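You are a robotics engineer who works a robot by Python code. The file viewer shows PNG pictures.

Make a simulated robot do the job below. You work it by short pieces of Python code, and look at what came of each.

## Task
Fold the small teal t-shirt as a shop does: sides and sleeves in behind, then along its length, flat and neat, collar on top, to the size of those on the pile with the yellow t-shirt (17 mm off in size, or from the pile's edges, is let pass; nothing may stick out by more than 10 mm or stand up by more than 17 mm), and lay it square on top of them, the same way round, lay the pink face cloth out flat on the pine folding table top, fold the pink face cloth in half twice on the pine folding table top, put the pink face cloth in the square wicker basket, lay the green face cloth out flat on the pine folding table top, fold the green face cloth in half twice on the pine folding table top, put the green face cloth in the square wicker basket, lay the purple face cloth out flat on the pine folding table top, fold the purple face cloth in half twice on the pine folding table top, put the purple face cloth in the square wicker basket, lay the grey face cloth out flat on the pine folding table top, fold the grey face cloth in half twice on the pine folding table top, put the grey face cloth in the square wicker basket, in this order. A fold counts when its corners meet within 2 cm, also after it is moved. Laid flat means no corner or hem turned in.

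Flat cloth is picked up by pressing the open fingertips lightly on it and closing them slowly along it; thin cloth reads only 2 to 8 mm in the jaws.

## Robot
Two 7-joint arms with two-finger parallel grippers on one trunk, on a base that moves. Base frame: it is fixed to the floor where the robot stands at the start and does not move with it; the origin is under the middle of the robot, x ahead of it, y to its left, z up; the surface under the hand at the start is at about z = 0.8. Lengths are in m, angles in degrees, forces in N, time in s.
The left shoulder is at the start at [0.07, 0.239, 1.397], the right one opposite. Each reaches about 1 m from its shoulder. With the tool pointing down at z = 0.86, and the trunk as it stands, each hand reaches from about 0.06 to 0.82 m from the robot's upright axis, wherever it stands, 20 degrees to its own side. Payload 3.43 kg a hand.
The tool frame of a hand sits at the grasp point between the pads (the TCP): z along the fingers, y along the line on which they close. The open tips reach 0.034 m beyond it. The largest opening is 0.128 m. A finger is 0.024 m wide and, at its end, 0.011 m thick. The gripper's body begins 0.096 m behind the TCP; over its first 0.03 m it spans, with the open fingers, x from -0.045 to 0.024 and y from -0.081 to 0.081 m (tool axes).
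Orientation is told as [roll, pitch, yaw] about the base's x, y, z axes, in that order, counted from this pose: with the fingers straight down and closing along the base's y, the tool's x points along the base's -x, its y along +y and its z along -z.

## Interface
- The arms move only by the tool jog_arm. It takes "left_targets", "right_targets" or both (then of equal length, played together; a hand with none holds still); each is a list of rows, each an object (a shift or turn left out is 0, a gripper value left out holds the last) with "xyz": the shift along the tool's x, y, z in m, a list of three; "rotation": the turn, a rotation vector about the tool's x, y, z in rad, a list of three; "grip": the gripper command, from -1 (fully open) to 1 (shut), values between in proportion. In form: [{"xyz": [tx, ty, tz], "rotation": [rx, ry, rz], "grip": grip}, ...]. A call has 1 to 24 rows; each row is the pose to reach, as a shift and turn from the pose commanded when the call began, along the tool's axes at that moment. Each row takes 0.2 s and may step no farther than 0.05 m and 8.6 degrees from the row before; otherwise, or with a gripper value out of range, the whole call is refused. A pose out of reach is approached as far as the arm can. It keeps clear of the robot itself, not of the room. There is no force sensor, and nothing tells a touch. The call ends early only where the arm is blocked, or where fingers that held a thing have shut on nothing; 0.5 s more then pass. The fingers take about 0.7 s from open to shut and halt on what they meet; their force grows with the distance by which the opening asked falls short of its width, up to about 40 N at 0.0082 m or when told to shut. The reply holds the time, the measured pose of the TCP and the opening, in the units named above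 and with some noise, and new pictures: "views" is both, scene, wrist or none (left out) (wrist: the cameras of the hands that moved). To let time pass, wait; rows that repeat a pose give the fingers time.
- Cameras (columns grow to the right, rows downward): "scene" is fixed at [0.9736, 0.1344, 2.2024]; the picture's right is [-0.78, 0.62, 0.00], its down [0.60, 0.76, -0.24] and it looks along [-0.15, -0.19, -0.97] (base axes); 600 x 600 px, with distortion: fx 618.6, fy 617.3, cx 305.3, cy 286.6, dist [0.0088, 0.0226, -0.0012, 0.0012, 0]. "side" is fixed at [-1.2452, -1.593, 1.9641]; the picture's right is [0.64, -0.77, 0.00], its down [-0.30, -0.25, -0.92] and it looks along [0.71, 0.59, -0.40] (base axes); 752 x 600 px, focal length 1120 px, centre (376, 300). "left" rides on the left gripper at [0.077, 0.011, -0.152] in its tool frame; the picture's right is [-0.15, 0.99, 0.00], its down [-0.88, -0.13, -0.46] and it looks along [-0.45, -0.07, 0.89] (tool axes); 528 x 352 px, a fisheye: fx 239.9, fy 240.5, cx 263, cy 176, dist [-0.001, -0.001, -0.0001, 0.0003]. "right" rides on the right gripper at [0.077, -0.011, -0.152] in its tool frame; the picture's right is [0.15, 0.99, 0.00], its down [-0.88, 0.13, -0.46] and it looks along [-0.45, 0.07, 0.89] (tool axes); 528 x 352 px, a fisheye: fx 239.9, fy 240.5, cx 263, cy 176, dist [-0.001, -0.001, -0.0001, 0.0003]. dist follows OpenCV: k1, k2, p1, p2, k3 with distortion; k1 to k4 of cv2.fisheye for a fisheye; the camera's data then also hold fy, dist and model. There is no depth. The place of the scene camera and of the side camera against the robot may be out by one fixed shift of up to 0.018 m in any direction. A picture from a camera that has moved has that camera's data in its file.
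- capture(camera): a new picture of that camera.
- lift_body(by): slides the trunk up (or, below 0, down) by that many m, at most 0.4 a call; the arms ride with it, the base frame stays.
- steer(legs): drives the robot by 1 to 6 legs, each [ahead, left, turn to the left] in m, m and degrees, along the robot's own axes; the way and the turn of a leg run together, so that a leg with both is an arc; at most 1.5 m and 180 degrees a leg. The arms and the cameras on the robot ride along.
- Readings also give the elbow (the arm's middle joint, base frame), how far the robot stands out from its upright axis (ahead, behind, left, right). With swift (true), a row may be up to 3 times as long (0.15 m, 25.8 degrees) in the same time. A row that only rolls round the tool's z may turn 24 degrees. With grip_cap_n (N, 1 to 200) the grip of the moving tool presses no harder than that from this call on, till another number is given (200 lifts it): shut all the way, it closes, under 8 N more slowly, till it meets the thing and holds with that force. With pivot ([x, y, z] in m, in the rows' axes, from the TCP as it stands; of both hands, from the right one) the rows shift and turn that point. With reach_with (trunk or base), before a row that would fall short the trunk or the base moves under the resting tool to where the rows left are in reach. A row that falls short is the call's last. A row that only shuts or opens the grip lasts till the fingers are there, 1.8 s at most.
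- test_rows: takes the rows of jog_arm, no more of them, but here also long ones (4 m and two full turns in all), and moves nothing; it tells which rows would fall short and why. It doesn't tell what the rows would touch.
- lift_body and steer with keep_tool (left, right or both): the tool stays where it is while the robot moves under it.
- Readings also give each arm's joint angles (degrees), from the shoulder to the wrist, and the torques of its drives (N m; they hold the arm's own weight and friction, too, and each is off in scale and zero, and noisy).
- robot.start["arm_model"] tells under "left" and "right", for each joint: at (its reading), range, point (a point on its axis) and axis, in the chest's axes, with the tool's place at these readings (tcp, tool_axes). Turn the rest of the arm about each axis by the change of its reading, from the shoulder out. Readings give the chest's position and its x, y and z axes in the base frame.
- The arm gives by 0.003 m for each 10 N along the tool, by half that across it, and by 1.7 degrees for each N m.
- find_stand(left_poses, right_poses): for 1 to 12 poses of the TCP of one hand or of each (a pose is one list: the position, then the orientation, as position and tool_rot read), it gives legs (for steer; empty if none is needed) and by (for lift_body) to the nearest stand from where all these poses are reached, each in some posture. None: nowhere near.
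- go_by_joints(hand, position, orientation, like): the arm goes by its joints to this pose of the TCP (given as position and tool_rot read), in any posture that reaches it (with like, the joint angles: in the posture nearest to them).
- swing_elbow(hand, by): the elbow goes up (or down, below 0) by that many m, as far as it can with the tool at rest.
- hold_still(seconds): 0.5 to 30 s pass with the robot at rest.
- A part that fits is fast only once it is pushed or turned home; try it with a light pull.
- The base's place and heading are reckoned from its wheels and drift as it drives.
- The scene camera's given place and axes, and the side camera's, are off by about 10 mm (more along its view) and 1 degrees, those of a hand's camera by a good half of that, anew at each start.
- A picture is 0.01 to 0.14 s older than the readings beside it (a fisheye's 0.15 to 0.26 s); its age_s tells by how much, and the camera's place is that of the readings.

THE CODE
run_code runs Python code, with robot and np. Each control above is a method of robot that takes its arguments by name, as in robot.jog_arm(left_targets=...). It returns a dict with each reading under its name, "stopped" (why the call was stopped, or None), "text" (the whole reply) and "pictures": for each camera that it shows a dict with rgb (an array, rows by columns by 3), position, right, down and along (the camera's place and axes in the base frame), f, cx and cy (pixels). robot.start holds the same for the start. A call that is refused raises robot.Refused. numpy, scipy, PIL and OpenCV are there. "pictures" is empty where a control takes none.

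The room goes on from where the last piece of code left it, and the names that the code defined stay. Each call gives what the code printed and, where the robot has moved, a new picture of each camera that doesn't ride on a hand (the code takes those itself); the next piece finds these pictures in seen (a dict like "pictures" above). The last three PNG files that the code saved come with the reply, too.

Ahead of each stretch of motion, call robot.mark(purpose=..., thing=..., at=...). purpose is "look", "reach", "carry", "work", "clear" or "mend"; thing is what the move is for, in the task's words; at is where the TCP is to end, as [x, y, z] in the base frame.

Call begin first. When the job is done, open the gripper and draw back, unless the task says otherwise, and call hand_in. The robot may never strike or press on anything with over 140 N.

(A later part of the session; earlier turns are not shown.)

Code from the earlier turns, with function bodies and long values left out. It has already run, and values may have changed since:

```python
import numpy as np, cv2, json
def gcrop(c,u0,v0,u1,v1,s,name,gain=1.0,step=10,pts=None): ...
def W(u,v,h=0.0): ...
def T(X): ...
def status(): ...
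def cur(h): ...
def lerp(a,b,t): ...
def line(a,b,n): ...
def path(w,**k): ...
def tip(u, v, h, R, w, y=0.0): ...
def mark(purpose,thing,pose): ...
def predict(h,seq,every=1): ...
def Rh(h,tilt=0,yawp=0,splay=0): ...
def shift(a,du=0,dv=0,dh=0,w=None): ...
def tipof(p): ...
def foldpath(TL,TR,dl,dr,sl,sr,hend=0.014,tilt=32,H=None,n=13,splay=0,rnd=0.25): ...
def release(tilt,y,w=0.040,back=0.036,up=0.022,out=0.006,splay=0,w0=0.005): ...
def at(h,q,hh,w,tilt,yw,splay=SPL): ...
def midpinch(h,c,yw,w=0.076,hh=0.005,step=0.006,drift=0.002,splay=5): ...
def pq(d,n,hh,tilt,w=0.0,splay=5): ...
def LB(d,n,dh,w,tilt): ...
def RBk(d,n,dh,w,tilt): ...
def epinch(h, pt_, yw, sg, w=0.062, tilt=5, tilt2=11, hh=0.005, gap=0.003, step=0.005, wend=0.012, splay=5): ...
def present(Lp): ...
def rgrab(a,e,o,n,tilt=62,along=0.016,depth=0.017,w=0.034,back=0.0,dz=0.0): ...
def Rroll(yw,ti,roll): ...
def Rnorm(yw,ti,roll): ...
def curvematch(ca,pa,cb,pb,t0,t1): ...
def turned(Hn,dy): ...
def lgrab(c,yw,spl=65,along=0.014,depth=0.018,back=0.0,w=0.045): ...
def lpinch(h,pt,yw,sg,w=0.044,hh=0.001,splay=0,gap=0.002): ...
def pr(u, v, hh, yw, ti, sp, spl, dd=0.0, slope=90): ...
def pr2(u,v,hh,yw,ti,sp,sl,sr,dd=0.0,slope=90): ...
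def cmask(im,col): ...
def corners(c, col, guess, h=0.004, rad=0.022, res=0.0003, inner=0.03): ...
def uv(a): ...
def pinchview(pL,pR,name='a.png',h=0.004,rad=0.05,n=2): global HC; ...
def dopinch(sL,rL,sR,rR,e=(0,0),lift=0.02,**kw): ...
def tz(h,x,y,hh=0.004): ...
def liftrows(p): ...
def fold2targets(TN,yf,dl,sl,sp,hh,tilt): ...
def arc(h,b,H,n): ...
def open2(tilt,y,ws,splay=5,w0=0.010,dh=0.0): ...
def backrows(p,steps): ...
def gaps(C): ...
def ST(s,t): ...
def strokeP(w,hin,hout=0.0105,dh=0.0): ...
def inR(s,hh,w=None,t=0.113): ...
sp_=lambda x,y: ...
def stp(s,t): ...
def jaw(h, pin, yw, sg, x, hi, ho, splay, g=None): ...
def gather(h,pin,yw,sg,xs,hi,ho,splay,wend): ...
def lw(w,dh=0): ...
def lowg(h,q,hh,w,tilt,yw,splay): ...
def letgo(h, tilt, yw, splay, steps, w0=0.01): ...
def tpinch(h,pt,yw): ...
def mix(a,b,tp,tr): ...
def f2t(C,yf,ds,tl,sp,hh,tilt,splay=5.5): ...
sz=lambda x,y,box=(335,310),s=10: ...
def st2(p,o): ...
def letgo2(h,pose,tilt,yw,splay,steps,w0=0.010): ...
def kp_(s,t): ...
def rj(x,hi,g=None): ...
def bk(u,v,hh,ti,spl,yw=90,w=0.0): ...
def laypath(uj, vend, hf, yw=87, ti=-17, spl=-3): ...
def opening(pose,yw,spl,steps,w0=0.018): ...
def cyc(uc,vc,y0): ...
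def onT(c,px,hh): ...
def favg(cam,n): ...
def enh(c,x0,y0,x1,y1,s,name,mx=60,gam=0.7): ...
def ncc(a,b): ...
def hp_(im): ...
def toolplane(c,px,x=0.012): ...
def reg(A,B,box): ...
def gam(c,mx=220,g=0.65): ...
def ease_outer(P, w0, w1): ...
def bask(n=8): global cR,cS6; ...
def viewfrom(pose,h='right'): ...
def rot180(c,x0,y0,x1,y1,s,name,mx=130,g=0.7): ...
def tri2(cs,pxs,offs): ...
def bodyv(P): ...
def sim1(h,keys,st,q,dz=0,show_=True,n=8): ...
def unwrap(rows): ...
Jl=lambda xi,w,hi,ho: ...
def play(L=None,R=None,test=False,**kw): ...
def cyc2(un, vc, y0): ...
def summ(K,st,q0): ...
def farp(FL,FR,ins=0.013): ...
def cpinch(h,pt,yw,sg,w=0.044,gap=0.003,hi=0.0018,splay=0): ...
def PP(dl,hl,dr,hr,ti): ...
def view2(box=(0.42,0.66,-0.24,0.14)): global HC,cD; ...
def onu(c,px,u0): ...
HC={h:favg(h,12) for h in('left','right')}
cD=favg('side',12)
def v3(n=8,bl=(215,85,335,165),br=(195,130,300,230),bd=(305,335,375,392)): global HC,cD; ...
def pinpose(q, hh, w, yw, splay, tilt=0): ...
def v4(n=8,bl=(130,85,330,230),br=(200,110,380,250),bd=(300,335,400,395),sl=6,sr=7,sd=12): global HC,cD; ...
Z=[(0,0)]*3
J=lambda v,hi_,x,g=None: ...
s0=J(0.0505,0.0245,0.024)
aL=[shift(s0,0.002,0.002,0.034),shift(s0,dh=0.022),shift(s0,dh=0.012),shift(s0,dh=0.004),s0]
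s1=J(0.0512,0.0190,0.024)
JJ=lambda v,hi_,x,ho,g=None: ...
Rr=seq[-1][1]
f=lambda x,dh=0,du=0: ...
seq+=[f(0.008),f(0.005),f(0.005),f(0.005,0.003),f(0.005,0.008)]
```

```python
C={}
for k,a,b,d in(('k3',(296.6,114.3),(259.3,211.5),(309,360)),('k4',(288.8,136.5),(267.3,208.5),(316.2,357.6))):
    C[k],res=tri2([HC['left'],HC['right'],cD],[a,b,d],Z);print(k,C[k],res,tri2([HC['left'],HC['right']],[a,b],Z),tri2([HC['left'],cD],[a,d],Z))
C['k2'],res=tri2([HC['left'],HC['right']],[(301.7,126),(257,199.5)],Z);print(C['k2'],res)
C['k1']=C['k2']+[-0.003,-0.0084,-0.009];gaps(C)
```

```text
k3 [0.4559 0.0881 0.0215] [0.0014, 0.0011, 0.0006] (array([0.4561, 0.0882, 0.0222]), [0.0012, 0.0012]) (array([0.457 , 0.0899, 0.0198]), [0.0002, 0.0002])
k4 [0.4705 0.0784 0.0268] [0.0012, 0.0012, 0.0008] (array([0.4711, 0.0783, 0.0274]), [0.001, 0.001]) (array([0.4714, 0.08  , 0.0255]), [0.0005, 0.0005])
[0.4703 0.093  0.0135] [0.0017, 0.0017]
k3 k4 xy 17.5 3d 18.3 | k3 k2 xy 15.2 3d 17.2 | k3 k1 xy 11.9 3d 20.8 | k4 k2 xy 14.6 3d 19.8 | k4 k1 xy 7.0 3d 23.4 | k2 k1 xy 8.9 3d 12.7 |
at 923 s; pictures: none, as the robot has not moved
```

```python
cR=HC['right'];cL=HC['left']
for nm,px,hh in(('L3',(280,142),0.020),('L3',(277,150),0.019),('L3',(273.5,160),0.018),('L3',(270.5,170),0.018),('L4',(286,140),0.032),('L4',(286.5,150),0.030),('L4',(277,185),0.022),('L4',(272,195),0.023),('crease',(286.5,130),0.026),('bottom far',(295,115.5),0.010)):
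    print(nm,onT(cR,px,hh).round(4))
for nm,px,hh in(('L3',(296.5,160),0.019),('L3',(295.5,180),0.018),('L3',(294.5,200),0.018),('L4',(287,160),0.023)): print('left cam',nm,onT(cL,px,hh).round(4))
gcrop(gam(HC['left'],190,0.7),255,150,320,260,9,'e.png',1.0,5)
def pinL(q,hh,w,yw,splay,tilt):
    # right hand: q,hh = far-bottom pad edge of its left finger
    R=Rh('right',tilt,yw,splay);return (W(q[0],q[1],hh)-R@np.array([0.012,-w/2,0.034]),R,w)
P=pinL((0.556,0.0675),0.012,0.075,83,14,-20)
for x in(0.012,-0.012):
    for y in(-0.0375,-0.0485,0.0375): print(x,y,T(P[0]+P[1]@np.array([x,y,0.034])).round(4))
predict('right',line(cur('right'),P,6))
```

```text
L3 [0.5723 0.0727 0.02  ]
L3 [0.5609 0.0745 0.019 ]
L3 [0.5459 0.0768 0.018 ]
L3 [0.5306 0.0787 0.018 ]
L4 [0.5842 0.0685 0.032 ]
L4 [0.5707 0.0662 0.03  ]
L4 [0.511  0.0692 0.022 ]
L4 [0.4935 0.0734 0.023 ]
crease [0.5915 0.0688 0.026 ]
bottom far [0.5989 0.0607 0.01  ]
left cam L3 [0.4982 0.085  0.019 ]
left cam L3 [0.5191 0.082  0.018 ]
left cam L3 [0.5417 0.0785 0.018 ]
left cam L4 [0.4938 0.0759 0.023 ]
0.012 -0.0375 [0.556  0.0675 0.012 ]
0.012 -0.0485 [0.5573 0.0778 0.0082]
0.012 0.0375 [ 0.5474 -0.0025  0.0377]
-0.012 -0.0375 [0.5331 0.0723 0.0175]
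-0.012 -0.0485 [0.5344 0.0826 0.0137]
-0.012 0.0375 [0.5245 0.0024 0.0431]
right elbow v range -0.18 -0.16 h min 0.44 end [ 0.5  -0.16  0.44] q [69, -14, -116, 53, 96, -83, -100] res 0.0
at 923 s; pictures: e.png
```

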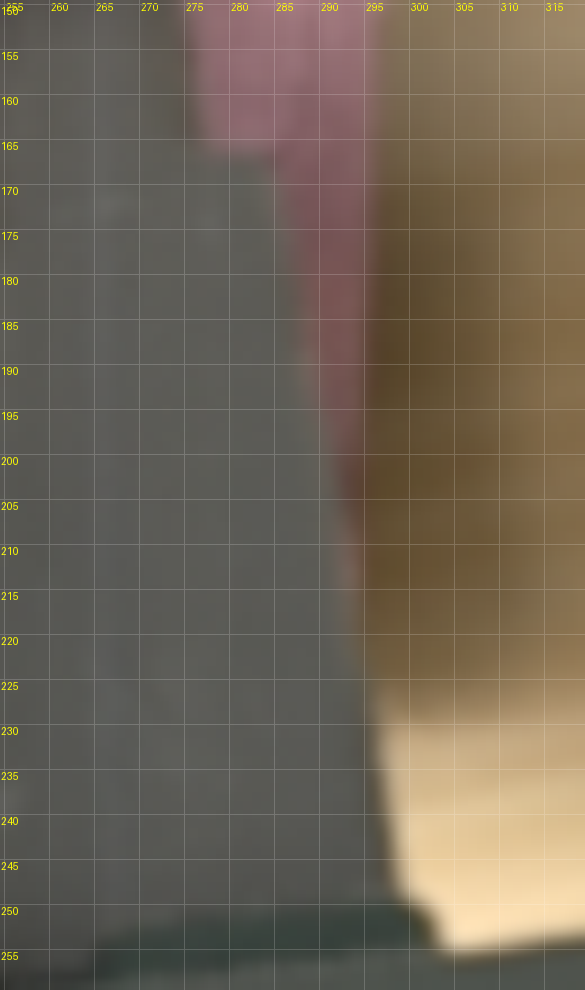

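```python
P=pinpose((0.558,0.084),0.0078,0.0354,83,17,-2)
sR=path([cur('right'),shift(P,0.006,0.003,0.035),shift(P,0,0.001,0.016),P],step=0.016)
Lp_=at('left',(0.489,0.055),0.0140,0.0,0,88,4)
sL=[lerp(cur('left'),shift(Lp_,dh=0.012),t) for t in(0.4,0.8,1)];sL+=[sL[-1]]*(len(sR)-3)+[shift(Lp_,dh=0.005),shift(Lp_,dh=0.001),Lp_]
mark('mend','pink face cloth',Lp_);r=play(sL,sR);status();v4(bl=(225,100,315,215),sl=10,br=(250,100,340,235),sr=9,bd=(303,338,363,390),sd=18)
```

```text
left tcp [0.4866 0.0572 0.05  ] err [-0.   2.1  2.1] ori [-1.9 -0.1 -3.9] w 0.0 elbow [0.36 0.38 0.3 ] q [38, 30, -77, 113, 40, -91, 74]
right tcp [0.5578 0.1021 0.044 ] err [-0.9 -0.9  0.8] ori [ 1.729e+02 -1.000e-01  1.720e+01] w 0.0354 elbow [ 0.5  -0.18  0.42] q [66, -11, -110, 53, 96, -71, -108]
t 925.6 stopped None chest z 1.3968
at 926 s; pictures: scene, side, e.png, f.png, d.png
```

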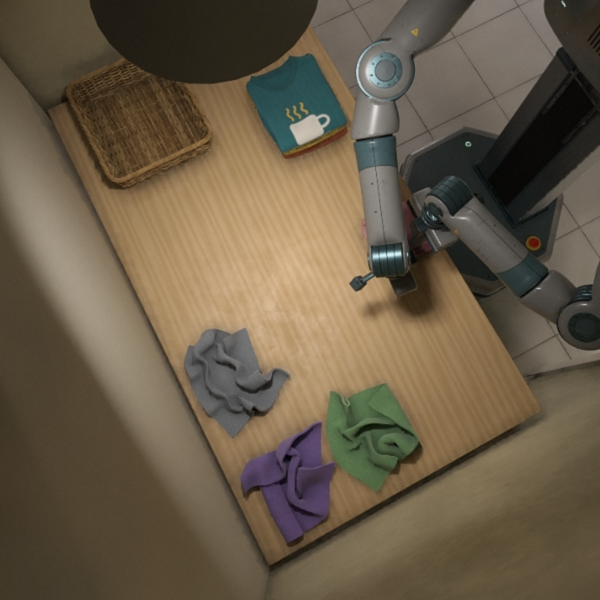

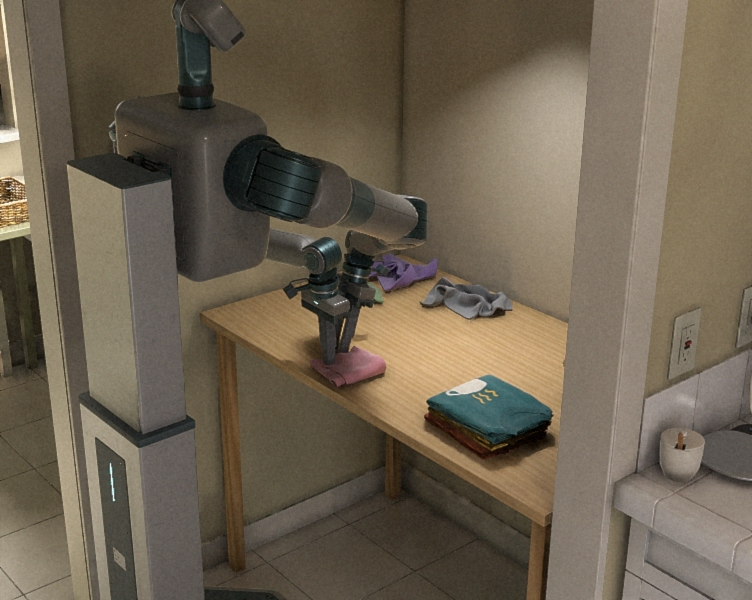

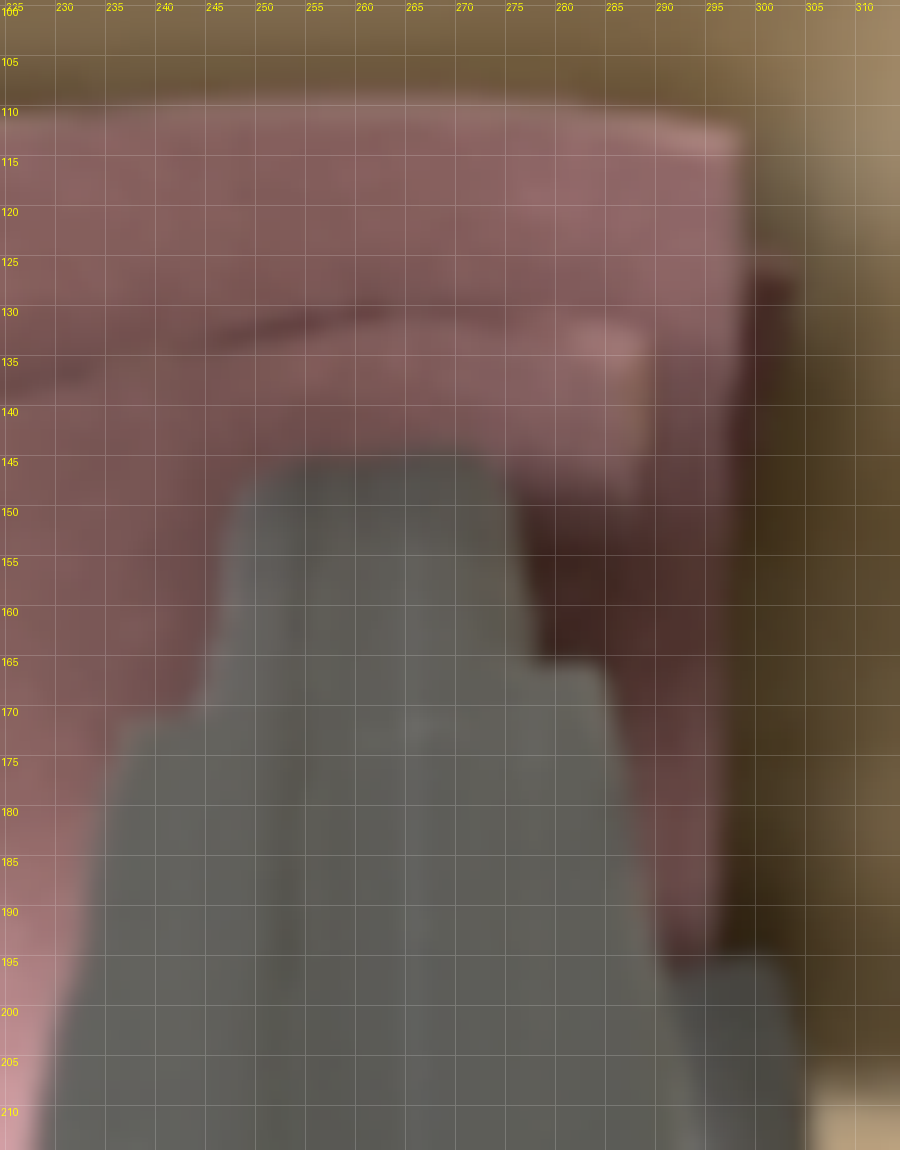

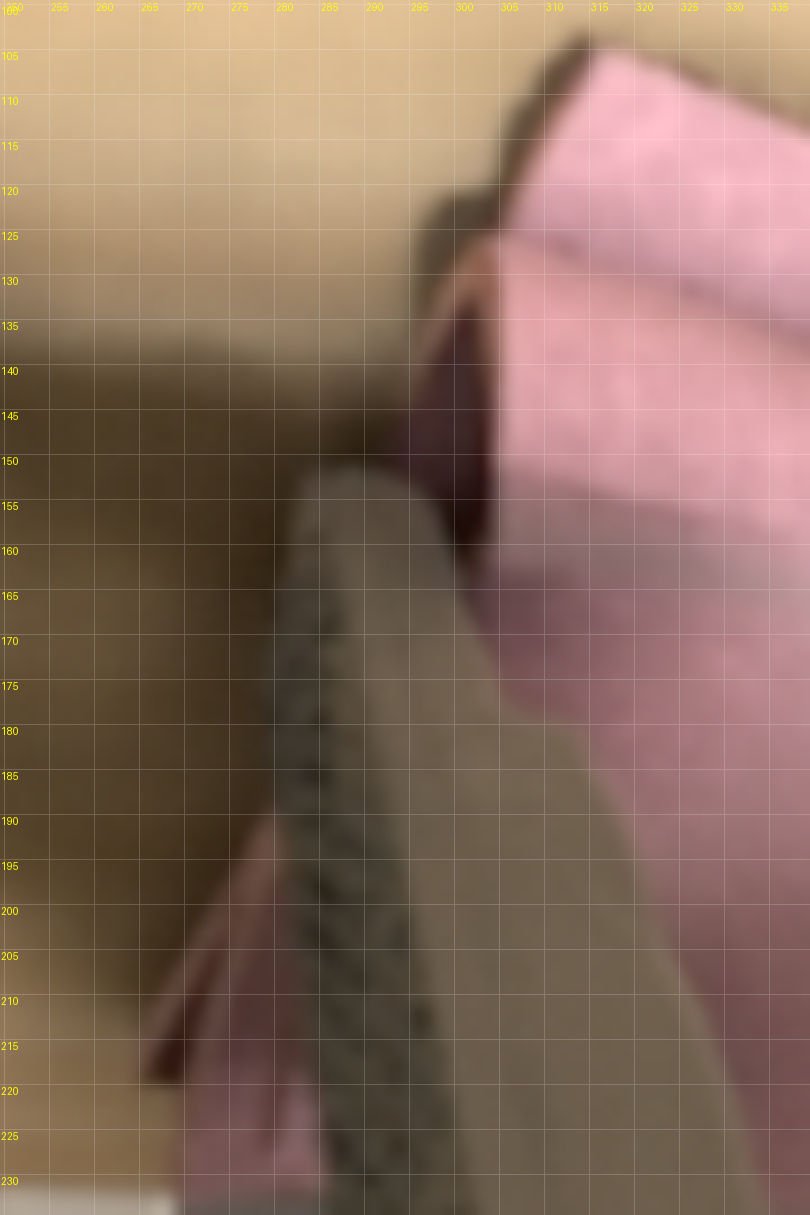

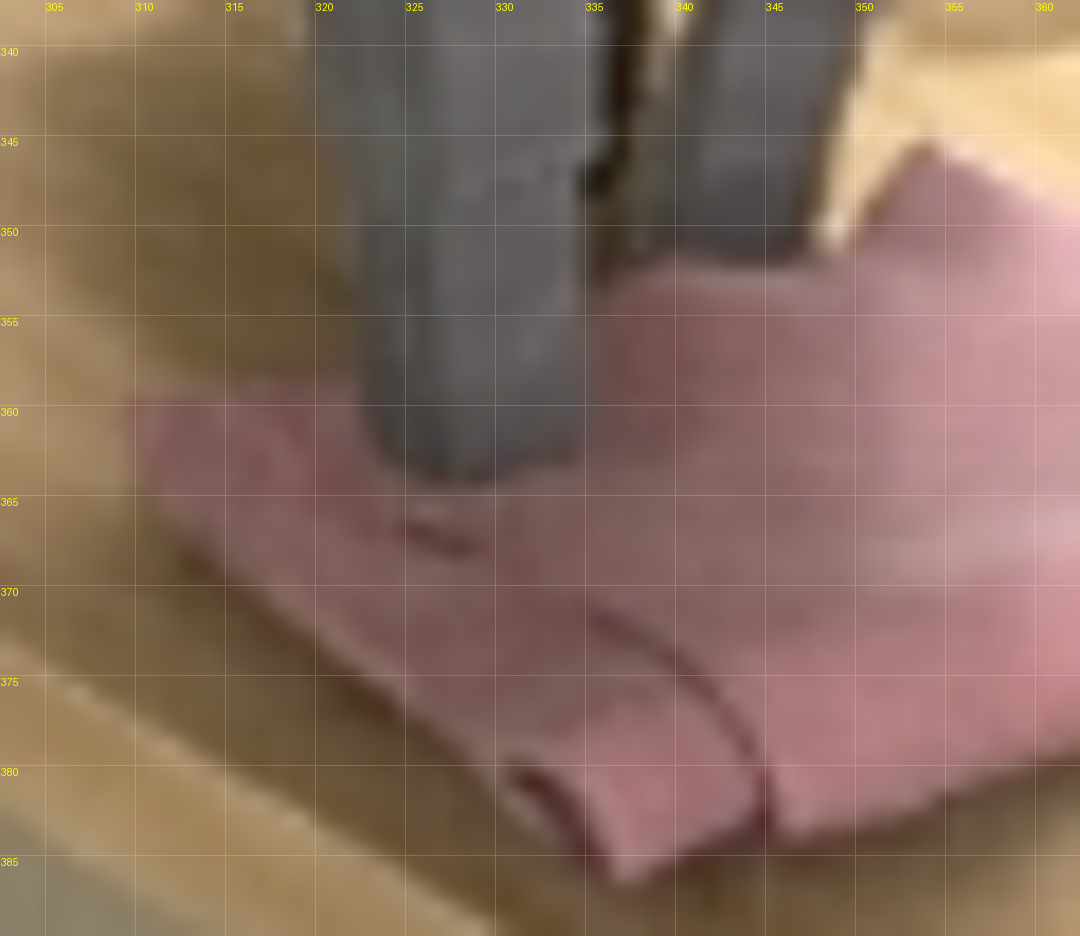

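```python
c=shift(cur('left'),dh=0.0015);d=shift(cur('right'),dh=-0.0012)
sL=[c,shift(c,-0.002,0.0003),shift(c,-0.005,0.001),shift(c,-0.008,0.0015)]
mark('mend','pink face cloth',sL[-1]);r=play(sL,[d]);status();v4(bl=(225,100,315,215),sl=10,br=(250,100,340,235),sr=9,bd=(303,338,363,390),sd=18)
```

```text
left tcp [0.4797 0.058  0.0506] err [1.1 1.4 1.2] ori [-1.9 -0.1 -4.1] w 0.0 elbow [0.36 0.38 0.3 ] q [38, 31, -78, 114, 39, -91, 75]
right tcp [0.5578 0.1018 0.0435] err [-1.  -1.2  1.5] ori [ 1.729e+02 -1.000e-01  1.730e+01] w 0.0354 elbow [ 0.5  -0.17  0.42] q [66, -11, -110, 53, 96, -71, -108]
t 926.8 stopped None chest z 1.3969
at 927 s; pictures: scene, side, e.png, f.png, d.png
```

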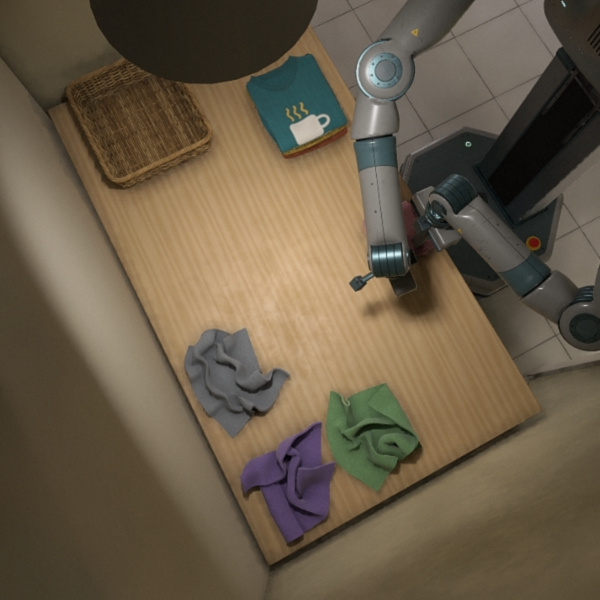

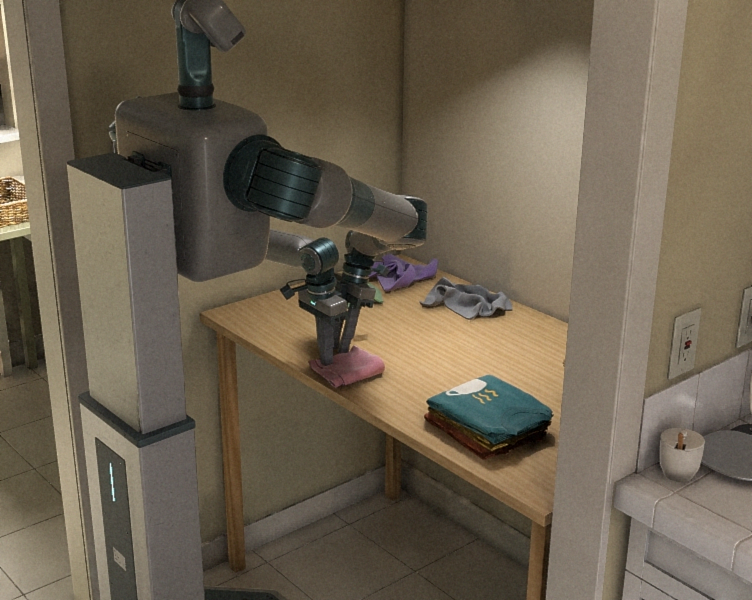

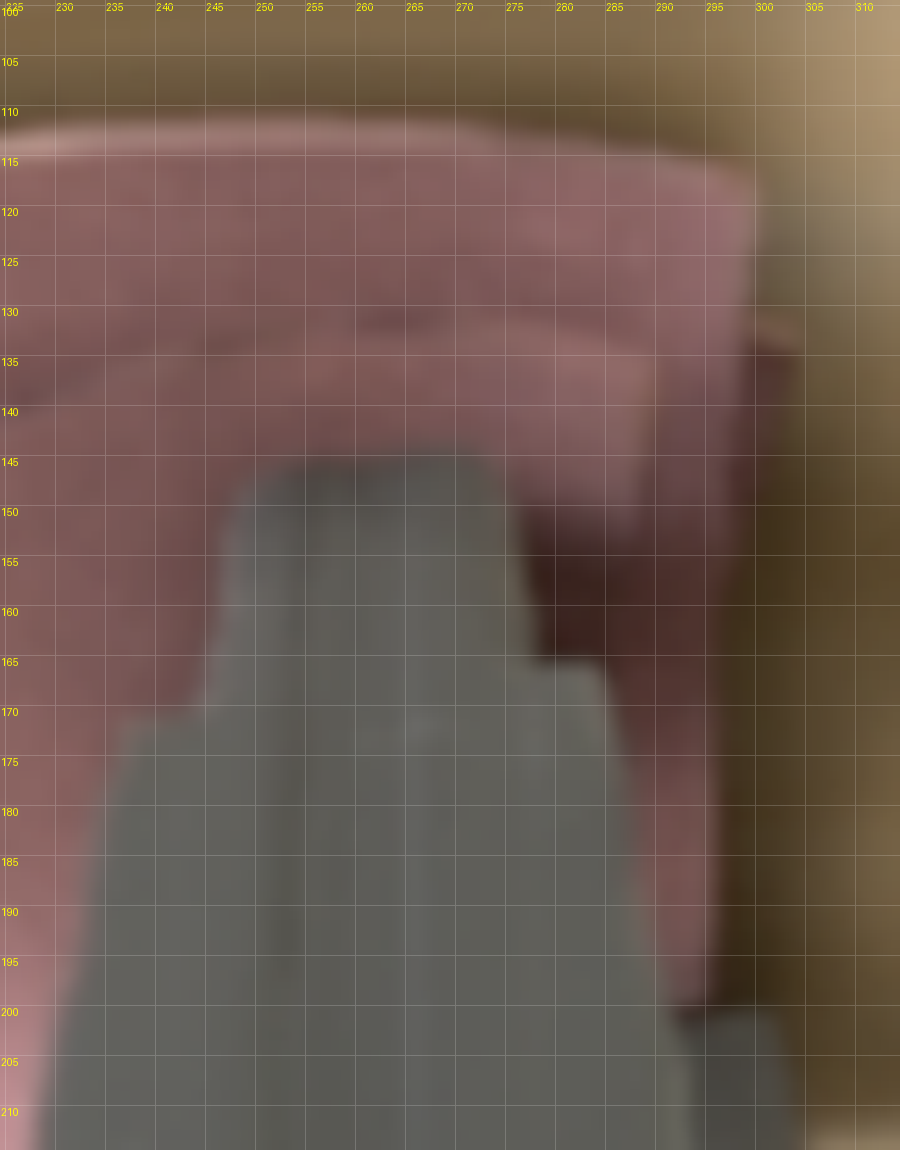

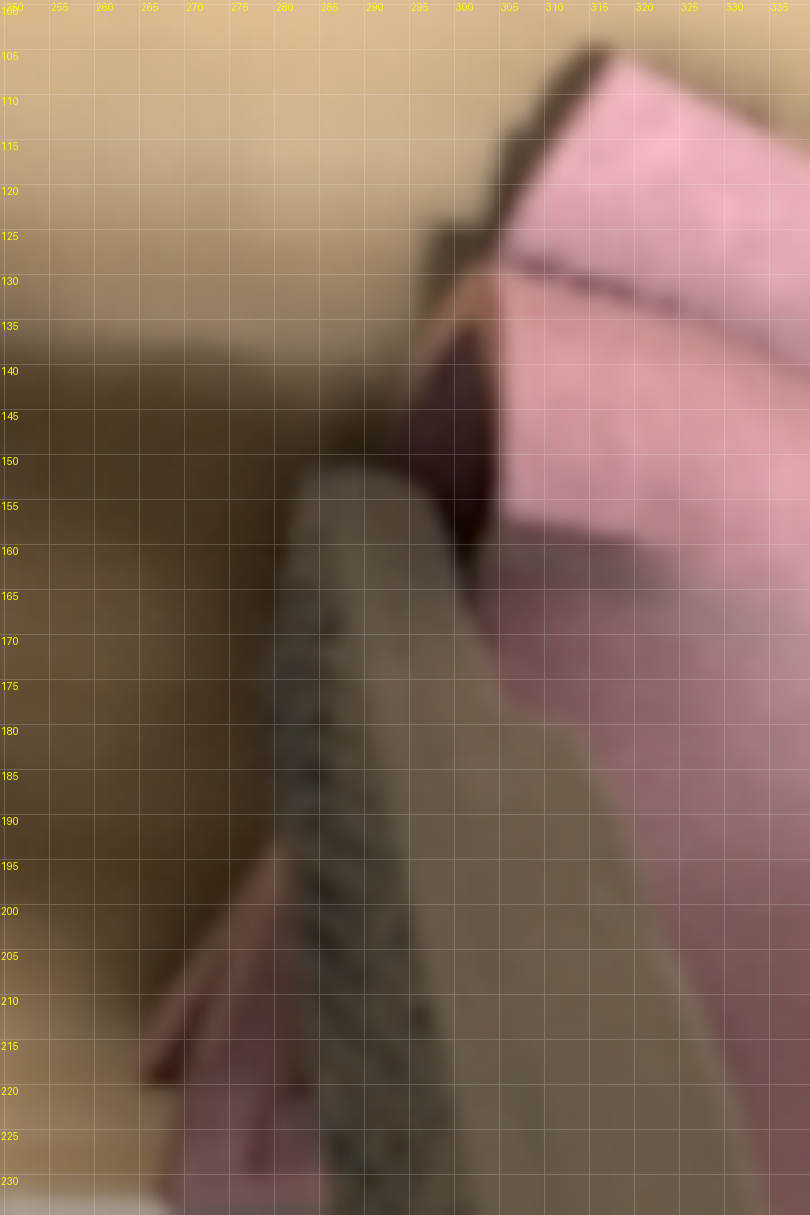

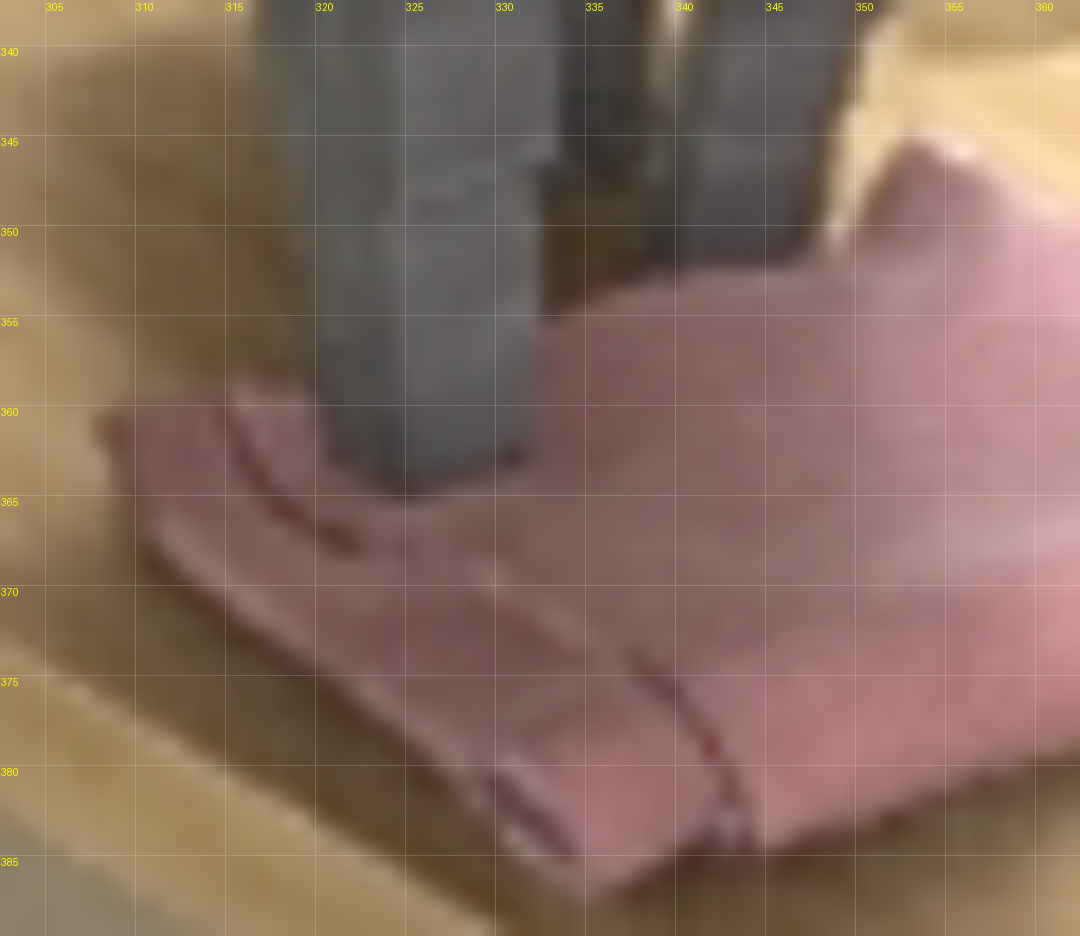

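```python
c=cur('left')
sL=[shift(c,-0.002,0.0005),shift(c,-0.0045,0.001),shift(c,-0.0065,0.0015)]
mark('mend','pink face cloth',sL[-1]);r=play(sL,None);status();v4(bl=(225,100,315,215),sl=10,br=(250,100,340,245),sr=8,bd=(303,338,363,390),sd=18)
```

```text
left tcp [0.4729 0.0597 0.0507] err [0.8 1.6 1.3] ori [-1.9 -0.1 -4.1] w 0.0 elbow [0.36 0.38 0.3 ] q [38, 31, -78, 115, 39, -91, 76]
right tcp [0.5578 0.1021 0.0431] err [-0.9 -0.9  1.1] ori [172.8  -0.2  17.4] w 0.0354 elbow [ 0.5  -0.17  0.42] q [66, -11, -110, 53, 96, -71, -108]
t 928.1 stopped None chest z 1.397
at 928 s; pictures: scene, side, e.png, f.png, d.png
```

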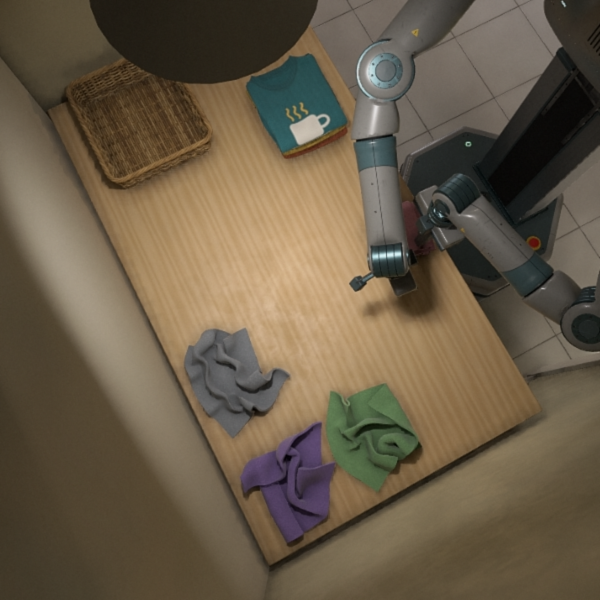

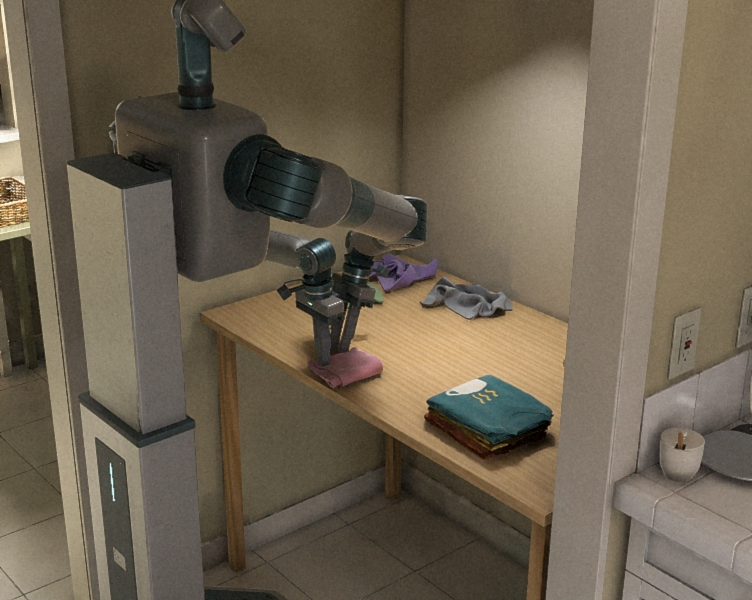

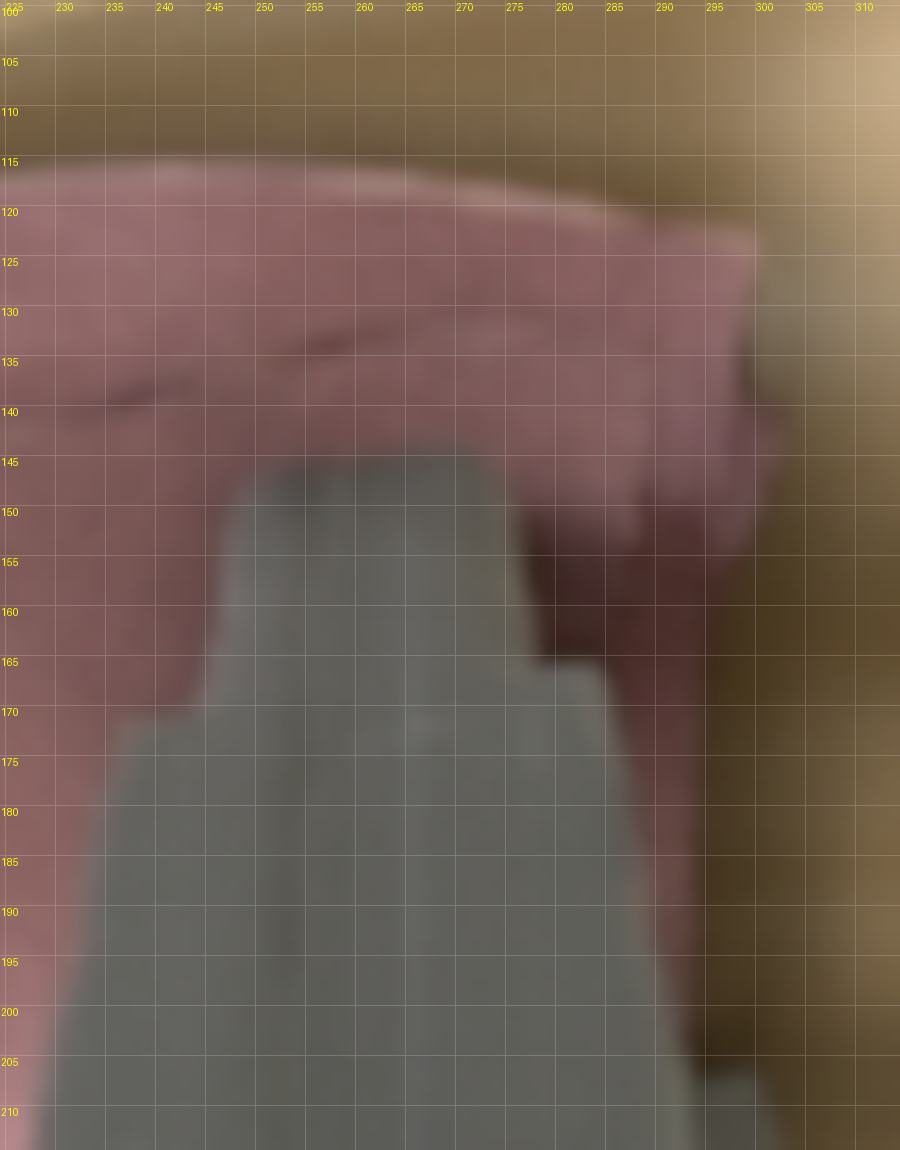

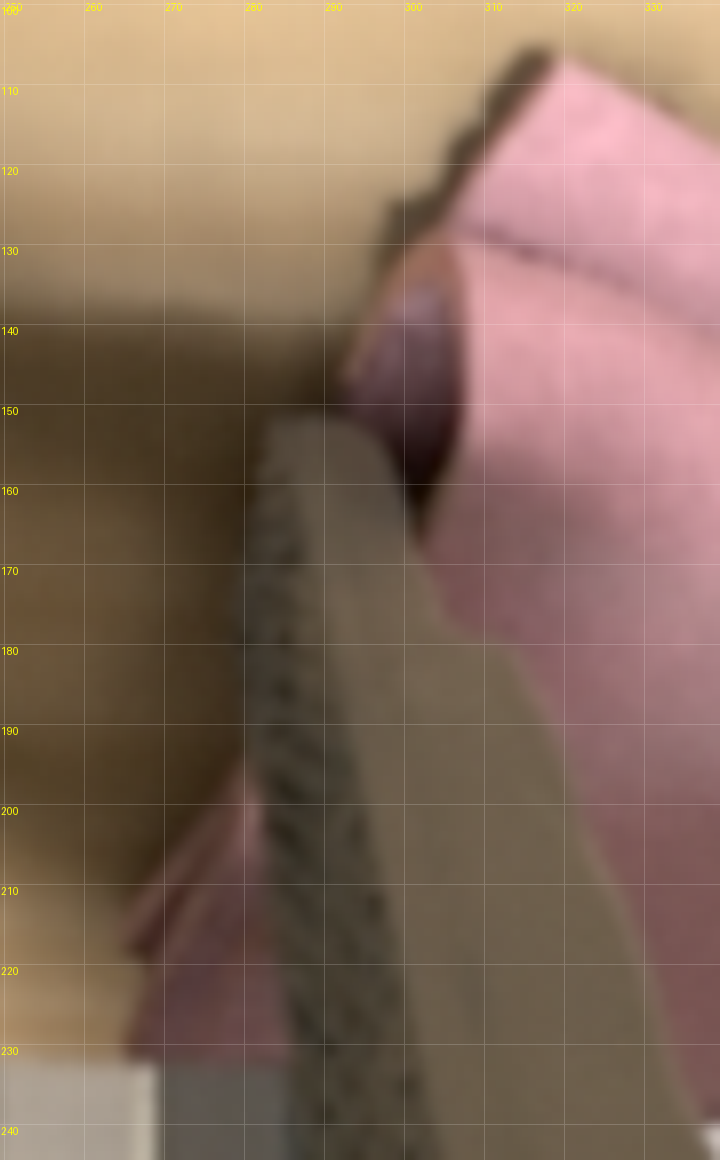

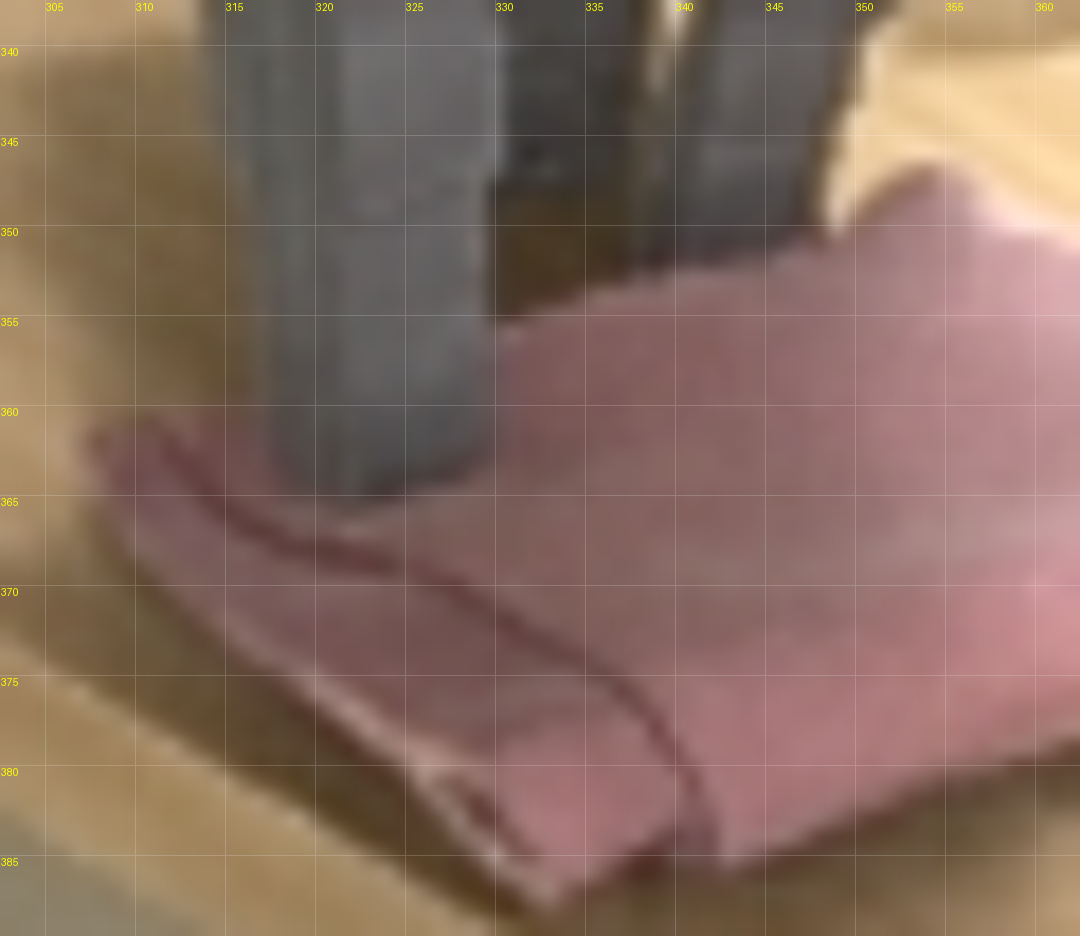

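```python
Lh=at('left',(0.462,0.072),0.058,0.03,3,88,14)
Rh0=jaw('right',np.array([0.560,0.046]),-8,1,0.040,0.060,0.058,0)
c=cur('left');d=cur('right')
sL=path([c,shift(c,dh=0.02),Lh],step=0.012)
sR=path([d,shift(d,0,0.004,0.02),shift(d,0.02,0.0,0.055),mix(shift(d,0.03,-0.02,0.06),shift(Rh0,0.02,0,0.01),0.5,0.55),Rh0],step=0.03,ang=8.0)
predict('left',sL);predict('right',sR);print(len(sL),len(sR));play(sL,sR,test=True)
```

```text
left elbow v range 0.38 0.4 h min 0.3 end [0.35 0.4  0.3 ] q [38, 33, -82, 126, 28, -98, 82] res 0.0001
right elbow v range -0.25 -0.17 h min 0.43 end [ 0.54 -0.25  0.49] q [77, -1, -116, 79, 84, -63, 2] res 0.0002
6 14
test 14 rows: every row is in reach
at 928 s; pictures: scene, side
```

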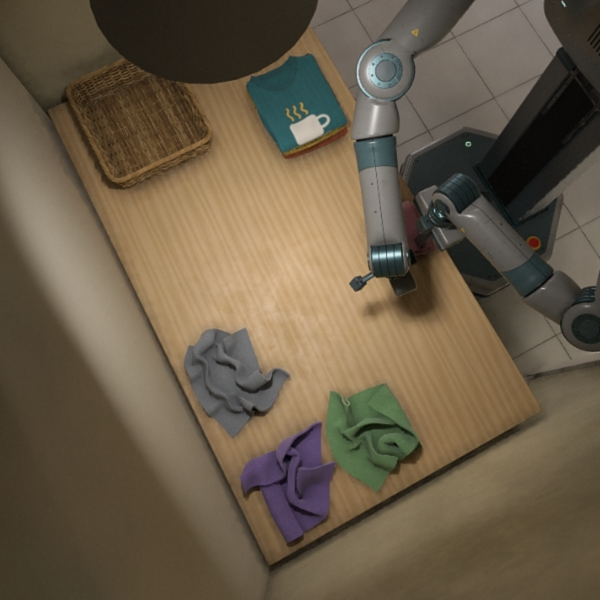

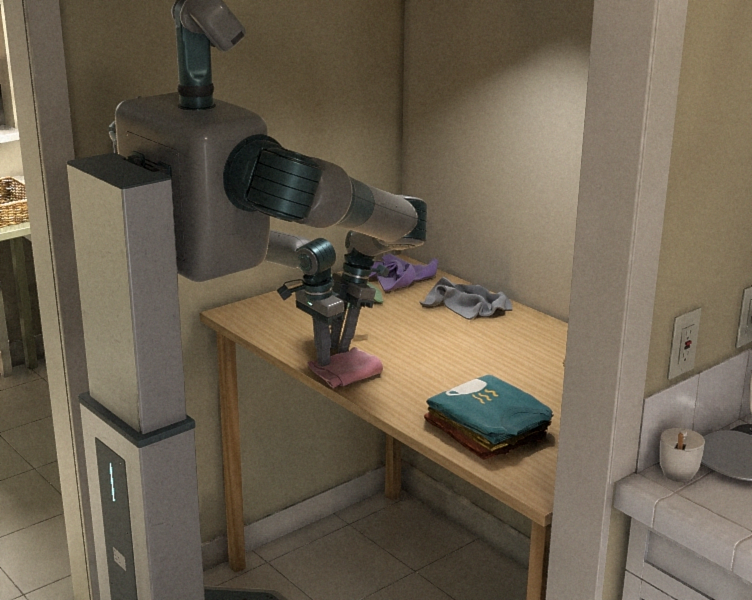

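```python
mark('mend','pink face cloth',Rh0);r=play(sL,sR,grip_cap_n=30);status();v4(bl=(215,105,305,195),sl=12,br=(130,90,330,215),sr=6,bd=(300,338,390,392),sd=14)
```

```text
left tcp [0.4538 0.073  0.0911] err [0.1 2.4 0.2] ori [ -2.8   2.2 -13.9] w 0.0299 elbow [0.35 0.4  0.3 ] q [37, 33, -81, 127, 28, -98, 82]
right tcp [0.5809 0.0418 0.0927] err [-0.5 -1.2 -0.3] ori [82.   0.3  2.6] w 0.0386 elbow [ 0.54 -0.26  0.49] q [77, 0, -115, 80, 82, -63, 4]
t 931.4 stopped None chest z 1.3968
at 931 s; pictures: scene, side, e.png, f.png, d.png
```

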